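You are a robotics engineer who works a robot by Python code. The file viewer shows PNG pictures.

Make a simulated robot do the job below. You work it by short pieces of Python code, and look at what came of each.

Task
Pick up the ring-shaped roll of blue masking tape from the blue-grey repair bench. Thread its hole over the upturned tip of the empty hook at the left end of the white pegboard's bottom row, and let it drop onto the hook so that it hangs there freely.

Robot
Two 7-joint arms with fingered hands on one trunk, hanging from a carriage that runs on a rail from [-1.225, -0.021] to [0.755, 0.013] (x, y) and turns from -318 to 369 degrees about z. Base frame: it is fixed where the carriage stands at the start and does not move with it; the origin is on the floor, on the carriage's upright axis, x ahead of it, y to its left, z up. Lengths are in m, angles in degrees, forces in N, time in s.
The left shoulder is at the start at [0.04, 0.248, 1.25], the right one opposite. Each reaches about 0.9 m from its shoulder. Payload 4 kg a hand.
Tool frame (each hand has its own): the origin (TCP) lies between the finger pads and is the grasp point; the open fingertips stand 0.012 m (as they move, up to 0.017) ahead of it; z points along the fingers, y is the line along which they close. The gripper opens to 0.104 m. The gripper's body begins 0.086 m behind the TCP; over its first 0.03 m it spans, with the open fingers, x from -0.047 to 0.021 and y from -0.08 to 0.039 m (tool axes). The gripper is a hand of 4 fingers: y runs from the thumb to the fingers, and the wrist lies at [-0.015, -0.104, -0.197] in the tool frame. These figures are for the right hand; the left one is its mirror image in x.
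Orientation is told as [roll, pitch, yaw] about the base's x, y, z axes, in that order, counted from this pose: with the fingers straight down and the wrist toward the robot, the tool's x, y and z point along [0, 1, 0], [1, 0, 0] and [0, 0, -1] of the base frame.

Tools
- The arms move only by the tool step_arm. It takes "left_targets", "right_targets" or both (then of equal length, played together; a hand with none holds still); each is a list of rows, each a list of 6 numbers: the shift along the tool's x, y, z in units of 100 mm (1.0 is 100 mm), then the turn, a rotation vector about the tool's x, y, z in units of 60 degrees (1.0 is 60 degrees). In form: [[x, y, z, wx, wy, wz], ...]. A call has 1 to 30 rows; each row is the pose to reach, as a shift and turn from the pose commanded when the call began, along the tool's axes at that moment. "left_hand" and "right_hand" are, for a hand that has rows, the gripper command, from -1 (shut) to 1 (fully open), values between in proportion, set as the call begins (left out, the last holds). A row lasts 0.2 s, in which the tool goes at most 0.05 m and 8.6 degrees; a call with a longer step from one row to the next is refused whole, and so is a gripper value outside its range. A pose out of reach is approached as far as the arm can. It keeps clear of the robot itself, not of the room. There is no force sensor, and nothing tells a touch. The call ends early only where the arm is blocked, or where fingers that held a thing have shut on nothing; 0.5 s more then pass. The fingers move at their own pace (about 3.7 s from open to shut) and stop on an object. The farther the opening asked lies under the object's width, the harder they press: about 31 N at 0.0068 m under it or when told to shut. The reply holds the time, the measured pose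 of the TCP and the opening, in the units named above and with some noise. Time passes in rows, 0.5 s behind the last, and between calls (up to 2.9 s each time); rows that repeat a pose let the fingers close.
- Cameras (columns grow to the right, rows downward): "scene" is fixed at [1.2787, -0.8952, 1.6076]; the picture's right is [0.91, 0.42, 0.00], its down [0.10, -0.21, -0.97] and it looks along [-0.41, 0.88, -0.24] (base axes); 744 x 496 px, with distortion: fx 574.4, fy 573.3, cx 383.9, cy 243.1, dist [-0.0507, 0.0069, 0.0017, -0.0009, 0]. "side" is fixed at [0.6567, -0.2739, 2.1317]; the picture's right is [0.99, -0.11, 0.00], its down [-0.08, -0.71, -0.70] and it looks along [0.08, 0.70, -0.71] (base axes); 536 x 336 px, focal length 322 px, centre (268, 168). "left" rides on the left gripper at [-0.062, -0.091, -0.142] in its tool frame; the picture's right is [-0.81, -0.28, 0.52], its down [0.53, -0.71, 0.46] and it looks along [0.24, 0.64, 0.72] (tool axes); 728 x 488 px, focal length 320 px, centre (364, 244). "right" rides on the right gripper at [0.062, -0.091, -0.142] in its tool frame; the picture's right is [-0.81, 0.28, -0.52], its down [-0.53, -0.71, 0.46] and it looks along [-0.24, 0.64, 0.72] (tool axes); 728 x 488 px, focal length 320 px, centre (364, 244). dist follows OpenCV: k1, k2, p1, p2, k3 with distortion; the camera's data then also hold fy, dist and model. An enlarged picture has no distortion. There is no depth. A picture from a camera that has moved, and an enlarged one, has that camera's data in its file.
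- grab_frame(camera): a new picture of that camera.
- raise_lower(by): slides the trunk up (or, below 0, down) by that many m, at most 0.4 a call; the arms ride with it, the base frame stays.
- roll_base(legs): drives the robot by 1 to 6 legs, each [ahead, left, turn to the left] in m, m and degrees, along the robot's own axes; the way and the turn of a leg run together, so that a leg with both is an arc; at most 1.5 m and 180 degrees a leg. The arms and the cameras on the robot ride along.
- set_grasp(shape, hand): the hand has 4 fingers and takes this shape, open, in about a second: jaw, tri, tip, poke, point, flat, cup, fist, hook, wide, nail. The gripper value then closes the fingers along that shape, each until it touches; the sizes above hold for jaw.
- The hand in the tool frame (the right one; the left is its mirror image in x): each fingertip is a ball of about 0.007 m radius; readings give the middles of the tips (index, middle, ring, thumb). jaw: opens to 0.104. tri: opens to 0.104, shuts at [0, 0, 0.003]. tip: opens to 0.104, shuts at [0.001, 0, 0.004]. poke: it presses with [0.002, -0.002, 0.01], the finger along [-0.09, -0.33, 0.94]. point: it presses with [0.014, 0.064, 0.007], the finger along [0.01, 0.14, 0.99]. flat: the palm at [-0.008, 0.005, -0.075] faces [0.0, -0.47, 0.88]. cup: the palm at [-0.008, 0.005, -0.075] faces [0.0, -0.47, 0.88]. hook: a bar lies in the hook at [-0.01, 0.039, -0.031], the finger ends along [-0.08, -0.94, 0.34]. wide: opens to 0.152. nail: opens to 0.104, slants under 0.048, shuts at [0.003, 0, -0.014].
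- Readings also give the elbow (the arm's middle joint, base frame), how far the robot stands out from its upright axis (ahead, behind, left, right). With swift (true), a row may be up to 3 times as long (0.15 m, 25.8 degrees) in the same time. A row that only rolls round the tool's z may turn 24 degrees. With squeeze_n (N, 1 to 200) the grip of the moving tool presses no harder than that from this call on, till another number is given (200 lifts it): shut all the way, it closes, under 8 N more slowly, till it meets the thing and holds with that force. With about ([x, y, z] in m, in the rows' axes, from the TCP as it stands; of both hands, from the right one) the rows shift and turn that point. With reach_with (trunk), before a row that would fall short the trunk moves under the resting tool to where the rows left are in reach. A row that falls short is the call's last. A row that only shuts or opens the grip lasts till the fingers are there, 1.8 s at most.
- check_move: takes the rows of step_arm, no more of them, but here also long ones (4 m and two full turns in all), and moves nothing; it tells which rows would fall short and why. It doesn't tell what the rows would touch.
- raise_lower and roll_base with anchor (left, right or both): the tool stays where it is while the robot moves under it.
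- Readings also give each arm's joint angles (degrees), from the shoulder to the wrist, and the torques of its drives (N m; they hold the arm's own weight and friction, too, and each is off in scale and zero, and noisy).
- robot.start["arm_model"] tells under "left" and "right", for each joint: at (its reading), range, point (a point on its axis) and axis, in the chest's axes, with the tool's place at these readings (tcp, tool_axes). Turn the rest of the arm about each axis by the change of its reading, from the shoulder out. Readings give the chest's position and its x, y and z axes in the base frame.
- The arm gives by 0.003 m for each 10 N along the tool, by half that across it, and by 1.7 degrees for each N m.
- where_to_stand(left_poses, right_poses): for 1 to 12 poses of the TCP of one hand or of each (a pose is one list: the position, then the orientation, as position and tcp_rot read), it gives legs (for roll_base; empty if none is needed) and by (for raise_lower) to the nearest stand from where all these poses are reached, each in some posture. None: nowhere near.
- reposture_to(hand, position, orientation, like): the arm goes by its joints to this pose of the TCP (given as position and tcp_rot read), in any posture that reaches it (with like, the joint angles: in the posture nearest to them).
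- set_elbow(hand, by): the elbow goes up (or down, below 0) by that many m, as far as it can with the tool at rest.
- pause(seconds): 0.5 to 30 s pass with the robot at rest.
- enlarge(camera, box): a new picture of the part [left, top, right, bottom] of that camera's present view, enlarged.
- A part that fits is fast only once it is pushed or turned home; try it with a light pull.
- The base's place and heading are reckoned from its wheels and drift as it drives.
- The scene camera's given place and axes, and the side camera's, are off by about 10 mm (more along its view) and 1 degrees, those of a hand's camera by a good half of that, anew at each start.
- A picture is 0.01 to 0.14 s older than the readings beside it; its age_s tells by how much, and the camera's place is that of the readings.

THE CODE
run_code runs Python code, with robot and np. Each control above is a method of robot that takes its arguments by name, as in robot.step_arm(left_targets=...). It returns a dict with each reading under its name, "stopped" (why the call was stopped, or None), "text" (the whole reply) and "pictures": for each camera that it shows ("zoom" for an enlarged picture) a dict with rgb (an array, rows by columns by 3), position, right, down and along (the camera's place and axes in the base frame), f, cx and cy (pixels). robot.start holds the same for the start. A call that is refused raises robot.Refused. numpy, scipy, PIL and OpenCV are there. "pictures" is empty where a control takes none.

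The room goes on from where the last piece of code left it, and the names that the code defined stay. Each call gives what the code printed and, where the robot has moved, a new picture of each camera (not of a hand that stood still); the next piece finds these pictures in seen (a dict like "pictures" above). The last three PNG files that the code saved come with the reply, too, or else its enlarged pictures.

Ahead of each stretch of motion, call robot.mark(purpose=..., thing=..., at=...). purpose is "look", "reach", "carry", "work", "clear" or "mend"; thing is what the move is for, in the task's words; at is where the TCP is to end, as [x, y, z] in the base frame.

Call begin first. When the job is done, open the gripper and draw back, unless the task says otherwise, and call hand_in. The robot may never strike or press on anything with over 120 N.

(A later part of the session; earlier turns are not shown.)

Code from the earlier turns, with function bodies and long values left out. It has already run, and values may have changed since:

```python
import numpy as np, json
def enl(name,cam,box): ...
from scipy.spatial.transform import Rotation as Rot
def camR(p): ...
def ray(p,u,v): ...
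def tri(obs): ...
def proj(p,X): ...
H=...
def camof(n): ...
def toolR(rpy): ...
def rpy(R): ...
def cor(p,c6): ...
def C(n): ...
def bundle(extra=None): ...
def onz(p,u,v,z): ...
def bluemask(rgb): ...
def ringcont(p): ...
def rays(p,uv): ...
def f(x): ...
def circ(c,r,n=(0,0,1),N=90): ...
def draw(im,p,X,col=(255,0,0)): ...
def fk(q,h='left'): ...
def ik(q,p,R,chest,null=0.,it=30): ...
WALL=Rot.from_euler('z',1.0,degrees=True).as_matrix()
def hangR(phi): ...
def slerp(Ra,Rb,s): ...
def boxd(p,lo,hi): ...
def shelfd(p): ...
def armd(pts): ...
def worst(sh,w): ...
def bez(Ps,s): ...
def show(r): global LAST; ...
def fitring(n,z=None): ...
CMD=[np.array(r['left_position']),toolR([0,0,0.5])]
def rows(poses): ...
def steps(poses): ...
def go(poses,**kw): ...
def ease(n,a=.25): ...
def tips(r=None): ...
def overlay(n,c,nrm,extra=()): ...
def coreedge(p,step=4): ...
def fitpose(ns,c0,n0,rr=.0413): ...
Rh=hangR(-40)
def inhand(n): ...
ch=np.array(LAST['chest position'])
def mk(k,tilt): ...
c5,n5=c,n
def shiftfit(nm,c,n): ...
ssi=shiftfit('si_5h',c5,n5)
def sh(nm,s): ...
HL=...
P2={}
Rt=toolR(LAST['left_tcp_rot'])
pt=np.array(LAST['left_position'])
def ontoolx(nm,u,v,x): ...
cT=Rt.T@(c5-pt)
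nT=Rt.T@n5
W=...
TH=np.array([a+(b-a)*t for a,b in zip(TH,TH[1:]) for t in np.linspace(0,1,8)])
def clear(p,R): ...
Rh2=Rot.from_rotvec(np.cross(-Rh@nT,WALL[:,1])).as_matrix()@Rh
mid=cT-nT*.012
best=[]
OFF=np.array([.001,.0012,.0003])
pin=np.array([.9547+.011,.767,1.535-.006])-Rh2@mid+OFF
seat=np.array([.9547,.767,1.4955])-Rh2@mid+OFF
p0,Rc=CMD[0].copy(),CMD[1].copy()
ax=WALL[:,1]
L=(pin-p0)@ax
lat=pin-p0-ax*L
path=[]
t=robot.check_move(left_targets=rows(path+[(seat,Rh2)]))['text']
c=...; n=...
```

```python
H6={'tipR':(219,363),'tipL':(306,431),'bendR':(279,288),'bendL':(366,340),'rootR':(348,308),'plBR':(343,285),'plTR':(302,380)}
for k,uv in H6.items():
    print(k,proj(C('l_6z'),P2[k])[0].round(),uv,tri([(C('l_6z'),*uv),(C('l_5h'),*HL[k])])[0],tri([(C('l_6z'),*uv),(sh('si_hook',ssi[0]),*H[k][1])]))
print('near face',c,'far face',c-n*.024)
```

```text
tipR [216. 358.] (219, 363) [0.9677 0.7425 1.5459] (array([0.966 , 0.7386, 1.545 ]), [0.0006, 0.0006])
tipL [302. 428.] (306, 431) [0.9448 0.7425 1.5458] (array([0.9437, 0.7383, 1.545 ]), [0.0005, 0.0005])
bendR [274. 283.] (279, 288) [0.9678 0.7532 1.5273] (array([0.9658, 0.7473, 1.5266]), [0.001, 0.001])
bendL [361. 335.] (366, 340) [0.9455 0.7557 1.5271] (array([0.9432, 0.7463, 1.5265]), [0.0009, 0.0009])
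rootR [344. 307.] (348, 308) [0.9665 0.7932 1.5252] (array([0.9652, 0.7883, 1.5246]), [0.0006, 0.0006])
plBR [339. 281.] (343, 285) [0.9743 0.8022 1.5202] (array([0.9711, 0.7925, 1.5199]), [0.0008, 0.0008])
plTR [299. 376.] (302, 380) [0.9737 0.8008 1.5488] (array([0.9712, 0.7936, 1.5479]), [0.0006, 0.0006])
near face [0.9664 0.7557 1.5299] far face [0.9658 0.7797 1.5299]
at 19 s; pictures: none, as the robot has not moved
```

```python
p0=CMD[0].copy();seat=p0+np.array([-.0112,.0003,-.0342])
robot.mark(purpose='carry',thing='roll of blue masking tape',at=[float(v) for v in seat])
path=[(bez([p0,p0+[-.009,0,-.016],seat],s_),Rh2) for s_ in (.2,.55,.87,1)]
print(np.array([clear(p-OFF,R) for p,R in path]).T)
r=go(path)
enl('l_7z','left',[250,220,620,488]);enl('si_7z','side',[288,56,354,104])
c,n=inhand('l_7z')
if r['stopped'] is None and np.linalg.norm(c-[.955,.756,1.4955])<.004 and n[1]<-.995:
    robot.mark(purpose='clear',thing='roll of blue masking tape',at=[float(v) for v in seat])
    r=go([(seat,Rh2)],left_hand=-0.15)
    enl('l_8z','left',[250,220,620,488]);enl('si_8z','side',[288,56,354,104])
    c,n=inhand('l_8z')
```

```text
[[0.0067 0.0133 0.0226 0.0268]
 [0.0158 0.0131 0.0064 0.0023]]
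{'stopped': None, 'time': 20.5, 'left_position': [0.9935, 0.7647, 1.466], 'left_tcp_rot': [87.8, 39.9, -0.3], 'left_grip_width': 0.0081, 'left_shape': 'jaw', 'left_fingertips': [[-0.0051, 0.0124, 0.0031], [0.0108, 0.0111, 0.0042], [0.0278, 0.0061, 0.0001], [0.0018, -0.0122, 0.0014]], 'left_joint angles': [105.8, 53.6, -56.3, 52.8, 18.5, -82.3, -86.0], 'left_joint torques': [15.93, -4.12, 5.63, 4.71, -0.7, 0.75, -0.22], 'left_elbow': [0.6619, 0.5037, 1.3234], "left joints allow a turn about the tool's z of": [20.0, -170.0], 'robot x, y, heading': [0.4233, 0.0095, 0.5], 'stands out': [0.703, 0.094, 0.765, 0.465], 'chest position': [0.4278, 0.0078, 1.2499]}
elbow-shelf 0.123
err [ 0.0002  0.0001 -0.0013] [ 0.2663 -0.0777 -0.1151]
l_7z (488, 728, 3) {'position': [0.8854, 0.6198, 1.4811], 'right': [-0.7413, 0.4887, -0.4601], 'down': [-0.2153, 0.4762, 0.8526], 'along': [0.6358, 0.731, -0.2478], 'f': 582.5, 'cx': 234.7, 'cy': 43.7, 'age_s': 0.069}
si_7z (336, 536, 3) {'position': [0.6567, -0.2739, 2.1317], 'right': [0.9943, -0.107, 0.0], 'down': [-0.076, -0.7068, -0.7033], 'along': [0.0752, 0.6993, -0.7108], 'f': 2250.6, 'cx': -103.0, 'cy': 784.0, 'age_s': 0.072}
l_7z [0.9569 0.7544 1.4957] [ 0.029  -0.9996 -0.0024] 1.343074881000883e-05 [209] tool [-0.0011 -0.0471 -0.0104] [-0.0183  0.0278 -0.9994]
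{'stopped': None, 'time': 21.7, 'left_position': [0.9936, 0.7644, 1.4658], 'left_tcp_rot': [87.8, 39.9, -0.3], 'left_grip_width': 0.044, 'left_shape': 'jaw', 'left_fingertips': [[-0.0058, 0.029, 0.0044], [0.0115, 0.0296, 0.0039], [0.0283, 0.0298, 0.0001], [-0.0001, -0.0305, 0.0035]], 'left_joint angles': [105.7, 53.6, -56.3, 52.9, 18.5, -82.3, -86.0], 'left_joint torques': [16.09, -4.36, 5.39, 4.02, -0.64, 0.72, -0.19], 'left_elbow': [0.6619, 0.5037, 1.3234], "left joints allow a turn about the tool's z of": [20.0, -170.0], 'robot x, y, heading': [0.4233, 0.0095, 0.5], 'stands out': [0.703, 0.094, 0.766, 0.465], 'chest position': [0.4279, 0.0078, 1.2499]}
elbow-shelf 0.123
err [ 0.0003 -0.0002 -0.0015] [ 0.2663 -0.0777 -0.1151]
l_8z (488, 728, 3) {'position': [0.8855, 0.6195, 1.481], 'right': [-0.7418, 0.4888, -0.4592], 'down': [-0.2141, 0.4763, 0.8528], 'along': [0.6356, 0.7309, -0.2486], 'f': 582.5, 'cx': 234.7, 'cy': 43.7, 'age_s': 0.081}
si_8z (336, 536, 3) {'position': [0.6567, -0.2739, 2.1317], 'right': [0.9943, -0.107, 0.0], 'down': [-0.076, -0.7068, -0.7033], 'along': [0.0752, 0.6993, -0.7108], 'f': 2250.6, 'cx': -103.0, 'cy': 784.0, 'age_s': 0.083}
l_8z [0.9551 0.7552 1.4935] [ 0.0522 -0.9981  0.0336] 1.3295662967392763e-05 [217] tool [-0.0038 -0.0473 -0.0093] [ 0.0243  0.0225 -0.9995]
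at 22 s; pictures: scene, left, side, si_7z.png, l_8z.png, si_8z.png
```

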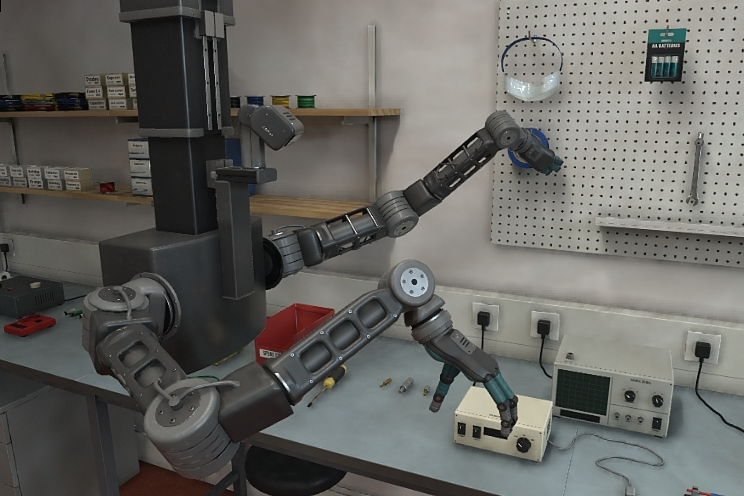

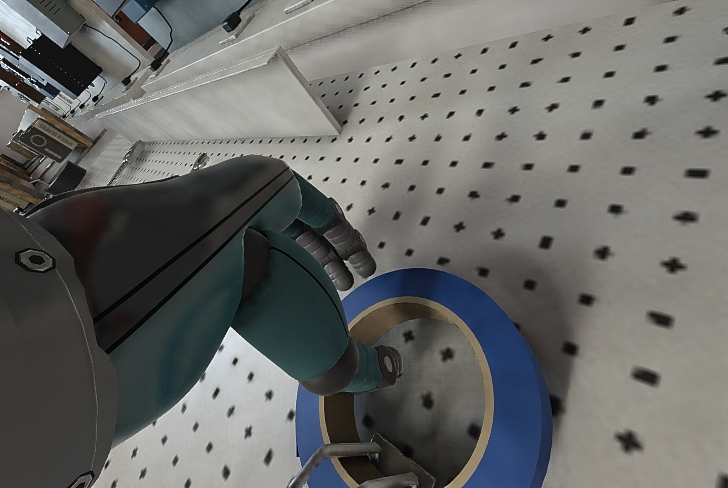

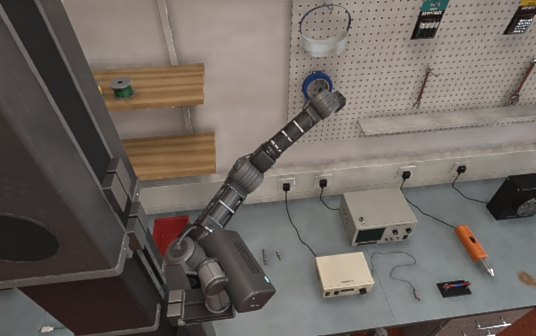

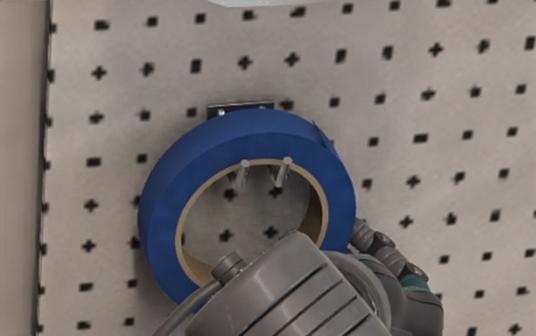

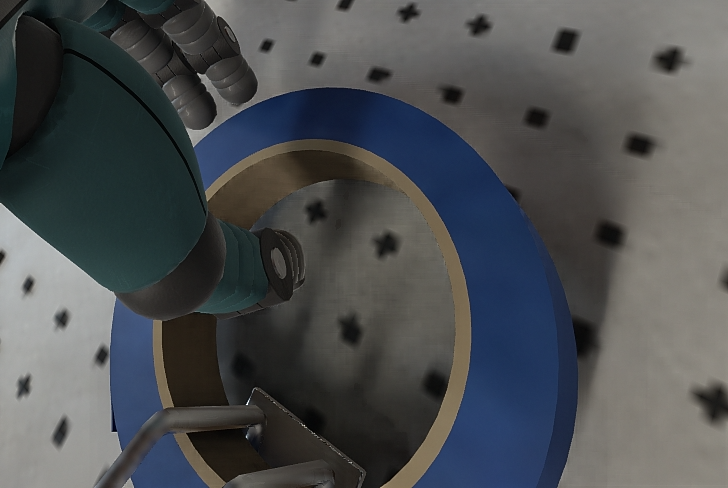

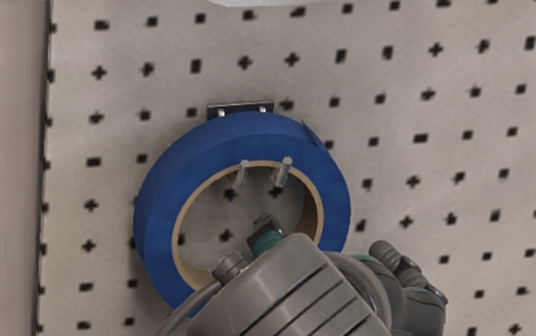

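```python
p0=CMD[0].copy();pe=p0+[.075,-.17,0]
path=[(bez([p0,p0+[.004,-.06,0],pe],s_),Rh2) for s_ in (.12,.30,.48,.66,.82,.94,1)]
q=np.array(LAST['left_joint angles']);ws=[]
for p,R in [(p0,Rh2)]+path:
    q,e,pts=ik(q,p,R,ch,0,15);ws.append(worst(pts[1],pts[5])[0]);print(p.round(3),q.round(),pts[3].round(3),round(armd(pts),3),round(ws[-1],3))
t=robot.check_move(left_targets=rows(path))['text'];print(t,steps(path))
if t.startswith('every row') and min(ws)>.105:
    robot.mark(purpose='clear',thing='roll of blue masking tape',at=[float(v) for v in pe])
    r=go(path,left_hand=1.0)
    enl('sc_9z','scene',[440,0,744,280]);enl('si_9z','side',[288,60,354,108]);enl('l_9z','left',[400,280,700,488])
    print(fitpose(['si_9z'],c,n))
```

```text
[0.993 0.765 1.467] [106.  54. -56.  53.  18. -83. -86.] [0.665 0.504 1.325] 0.125 0.112
[0.995 0.75  1.467] [106.  54. -56.  56.  18. -85. -85.] [0.666 0.504 1.323] 0.125 0.112
[1.002 0.724 1.467] [105.  53. -57.  58.  18. -88. -83.] [0.671 0.501 1.321] 0.13 0.117
[1.013 0.696 1.467] [104.  51. -57.  60.  17. -90. -80.] [0.68  0.493 1.322] 0.14 0.127
[1.028 0.664 1.467] [105.  48. -58.  60.  16. -92. -78.] [0.692 0.48  1.325] 0.156 0.145
[1.045 0.633 1.467] [105.  44. -59.  58.  15. -94. -76.] [0.707 0.463 1.33 ] 0.176 0.167
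[1.06  0.608 1.467] [105.  40. -60.  56.  14. -94. -75.] [0.719 0.446 1.335] 0.194 0.189
[1.068 0.595 1.467] [106.  38. -60.  54.  14. -94. -74.] [0.725 0.436 1.338] 0.203 0.201
every row is in reach
left fingertips at the last pose, as now bent (base frame): [[1.086, 0.598, 1.444], [1.098, 0.599, 1.457], [1.109, 0.596, 1.469], [1.045, 0.598, 1.486]] (np.float64(0.03546058656254857), np.float64(0.0))
{'stopped': None, 'time': 23.5, 'left_position': [1.0706, 0.5947, 1.4677], 'left_tcp_rot': [87.8, 40.0, -0.2], 'left_grip_width': 0.0957, 'left_shape': 'jaw', 'left_fingertips': [[-0.0056, 0.058, 0.0025], [0.0113, 0.0592, 0.0039], [0.0281, 0.0599, 0.0001], [0.0001, -0.0584, 0.001]], 'left_joint angles': [105.1, 36.5, -58.6, 52.1, 12.0, -93.2, -74.7], 'left_joint torques': [20.12, -3.15, 5.65, 3.12, -0.82, 0.61, -0.23], 'left_elbow': [0.7265, 0.4293, 1.3388], "left joints allow a turn about the tool's z of": [20.0, -160.0], 'robot x, y, heading': [0.4233, 0.0095, 0.5], 'stands out': [0.726, 0.094, 0.594, 0.465], 'chest position': [0.4278, 0.0078, 1.2499]}
elbow-shelf 0.22
err [0.0023 0.0001 0.0004] [ 0.2667  0.0226 -0.0153]
sc_9z (500, 744, 3) {'position': [1.2787, -0.8952, 1.6076], 'right': [0.9084, 0.418, 0.0], 'down': [0.0988, -0.2148, -0.9716], 'along': [-0.4062, 0.8827, -0.2365], 'f': 992.9, 'cx': 60.2, 'cy': 435.6, 'age_s': 0.088}
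si_9z (336, 536, 3) {'position': [0.6567, -0.2739, 2.1317], 'right': [0.9943, -0.107, 0.0], 'down': [-0.076, -0.7068, -0.7033], 'along': [0.0752, 0.6993, -0.7108], 'f': 2250.6, 'cx': -103.0, 'cy': 756.0, 'age_s': 0.066}
l_9z (488, 728, 3) {'position': [0.9624, 0.4513, 1.4832], 'right': [-0.7418, 0.4893, -0.4585], 'down': [-0.2128, 0.4767, 0.8529], 'along': [0.6359, 0.7303, -0.2495], 'f': 750.5, 'cx': -72.4, 'cy': -84.5, 'age_s': 0.084}
(array([0.9575, 0.7606, 1.4906]), array([ 0.0509, -0.9981,  0.0337]), np.float64(2.1372951279012564e-05), [134])
at 26 s; pictures: scene, left, side, sc_9z.png, si_9z.png, l_9z.png
```

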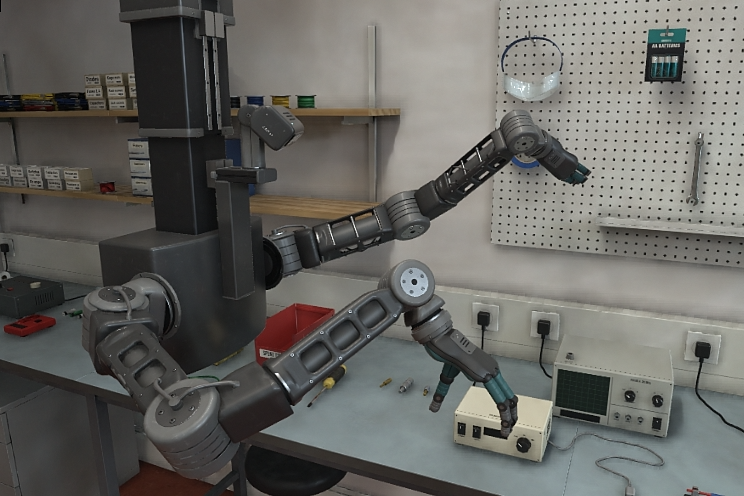

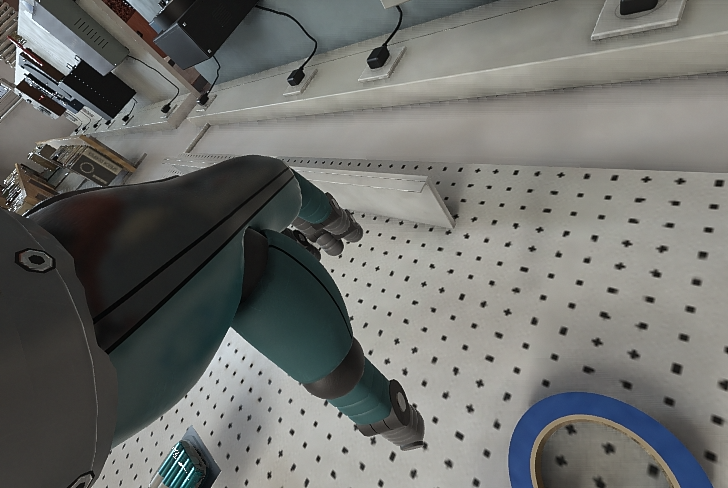

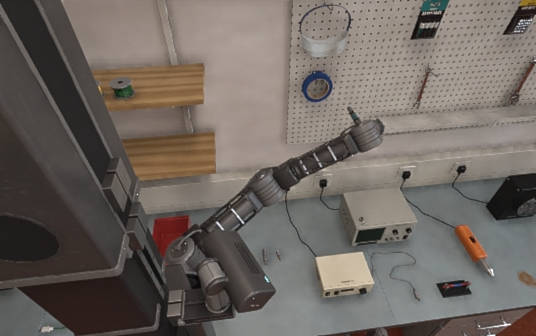

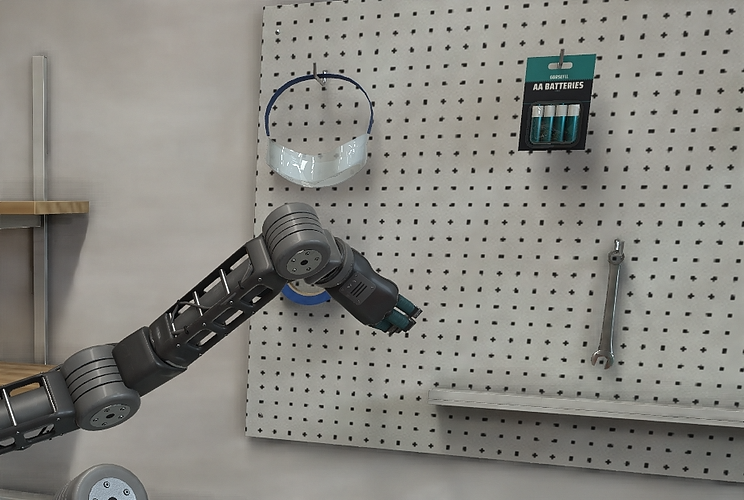

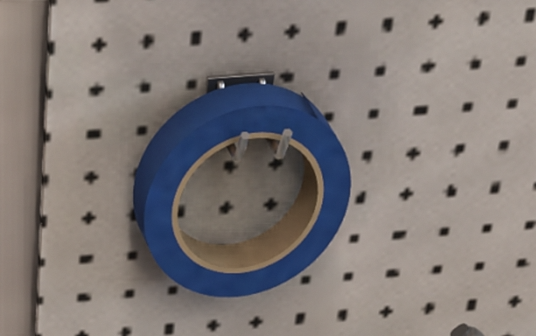

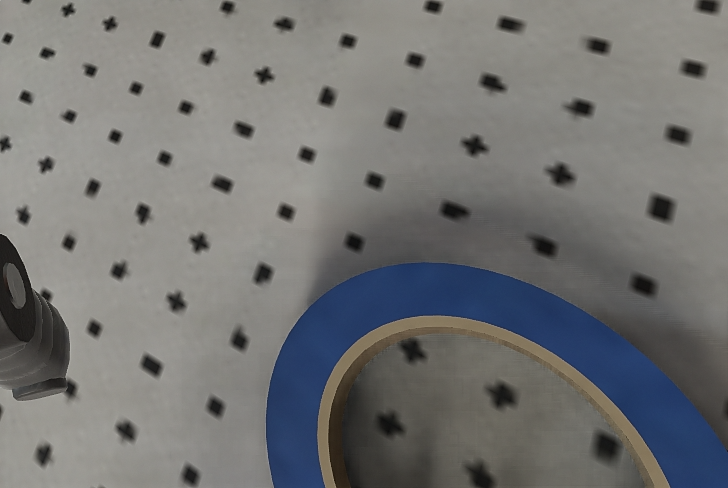

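Request:
hand_in()

```text
Handed in.
```

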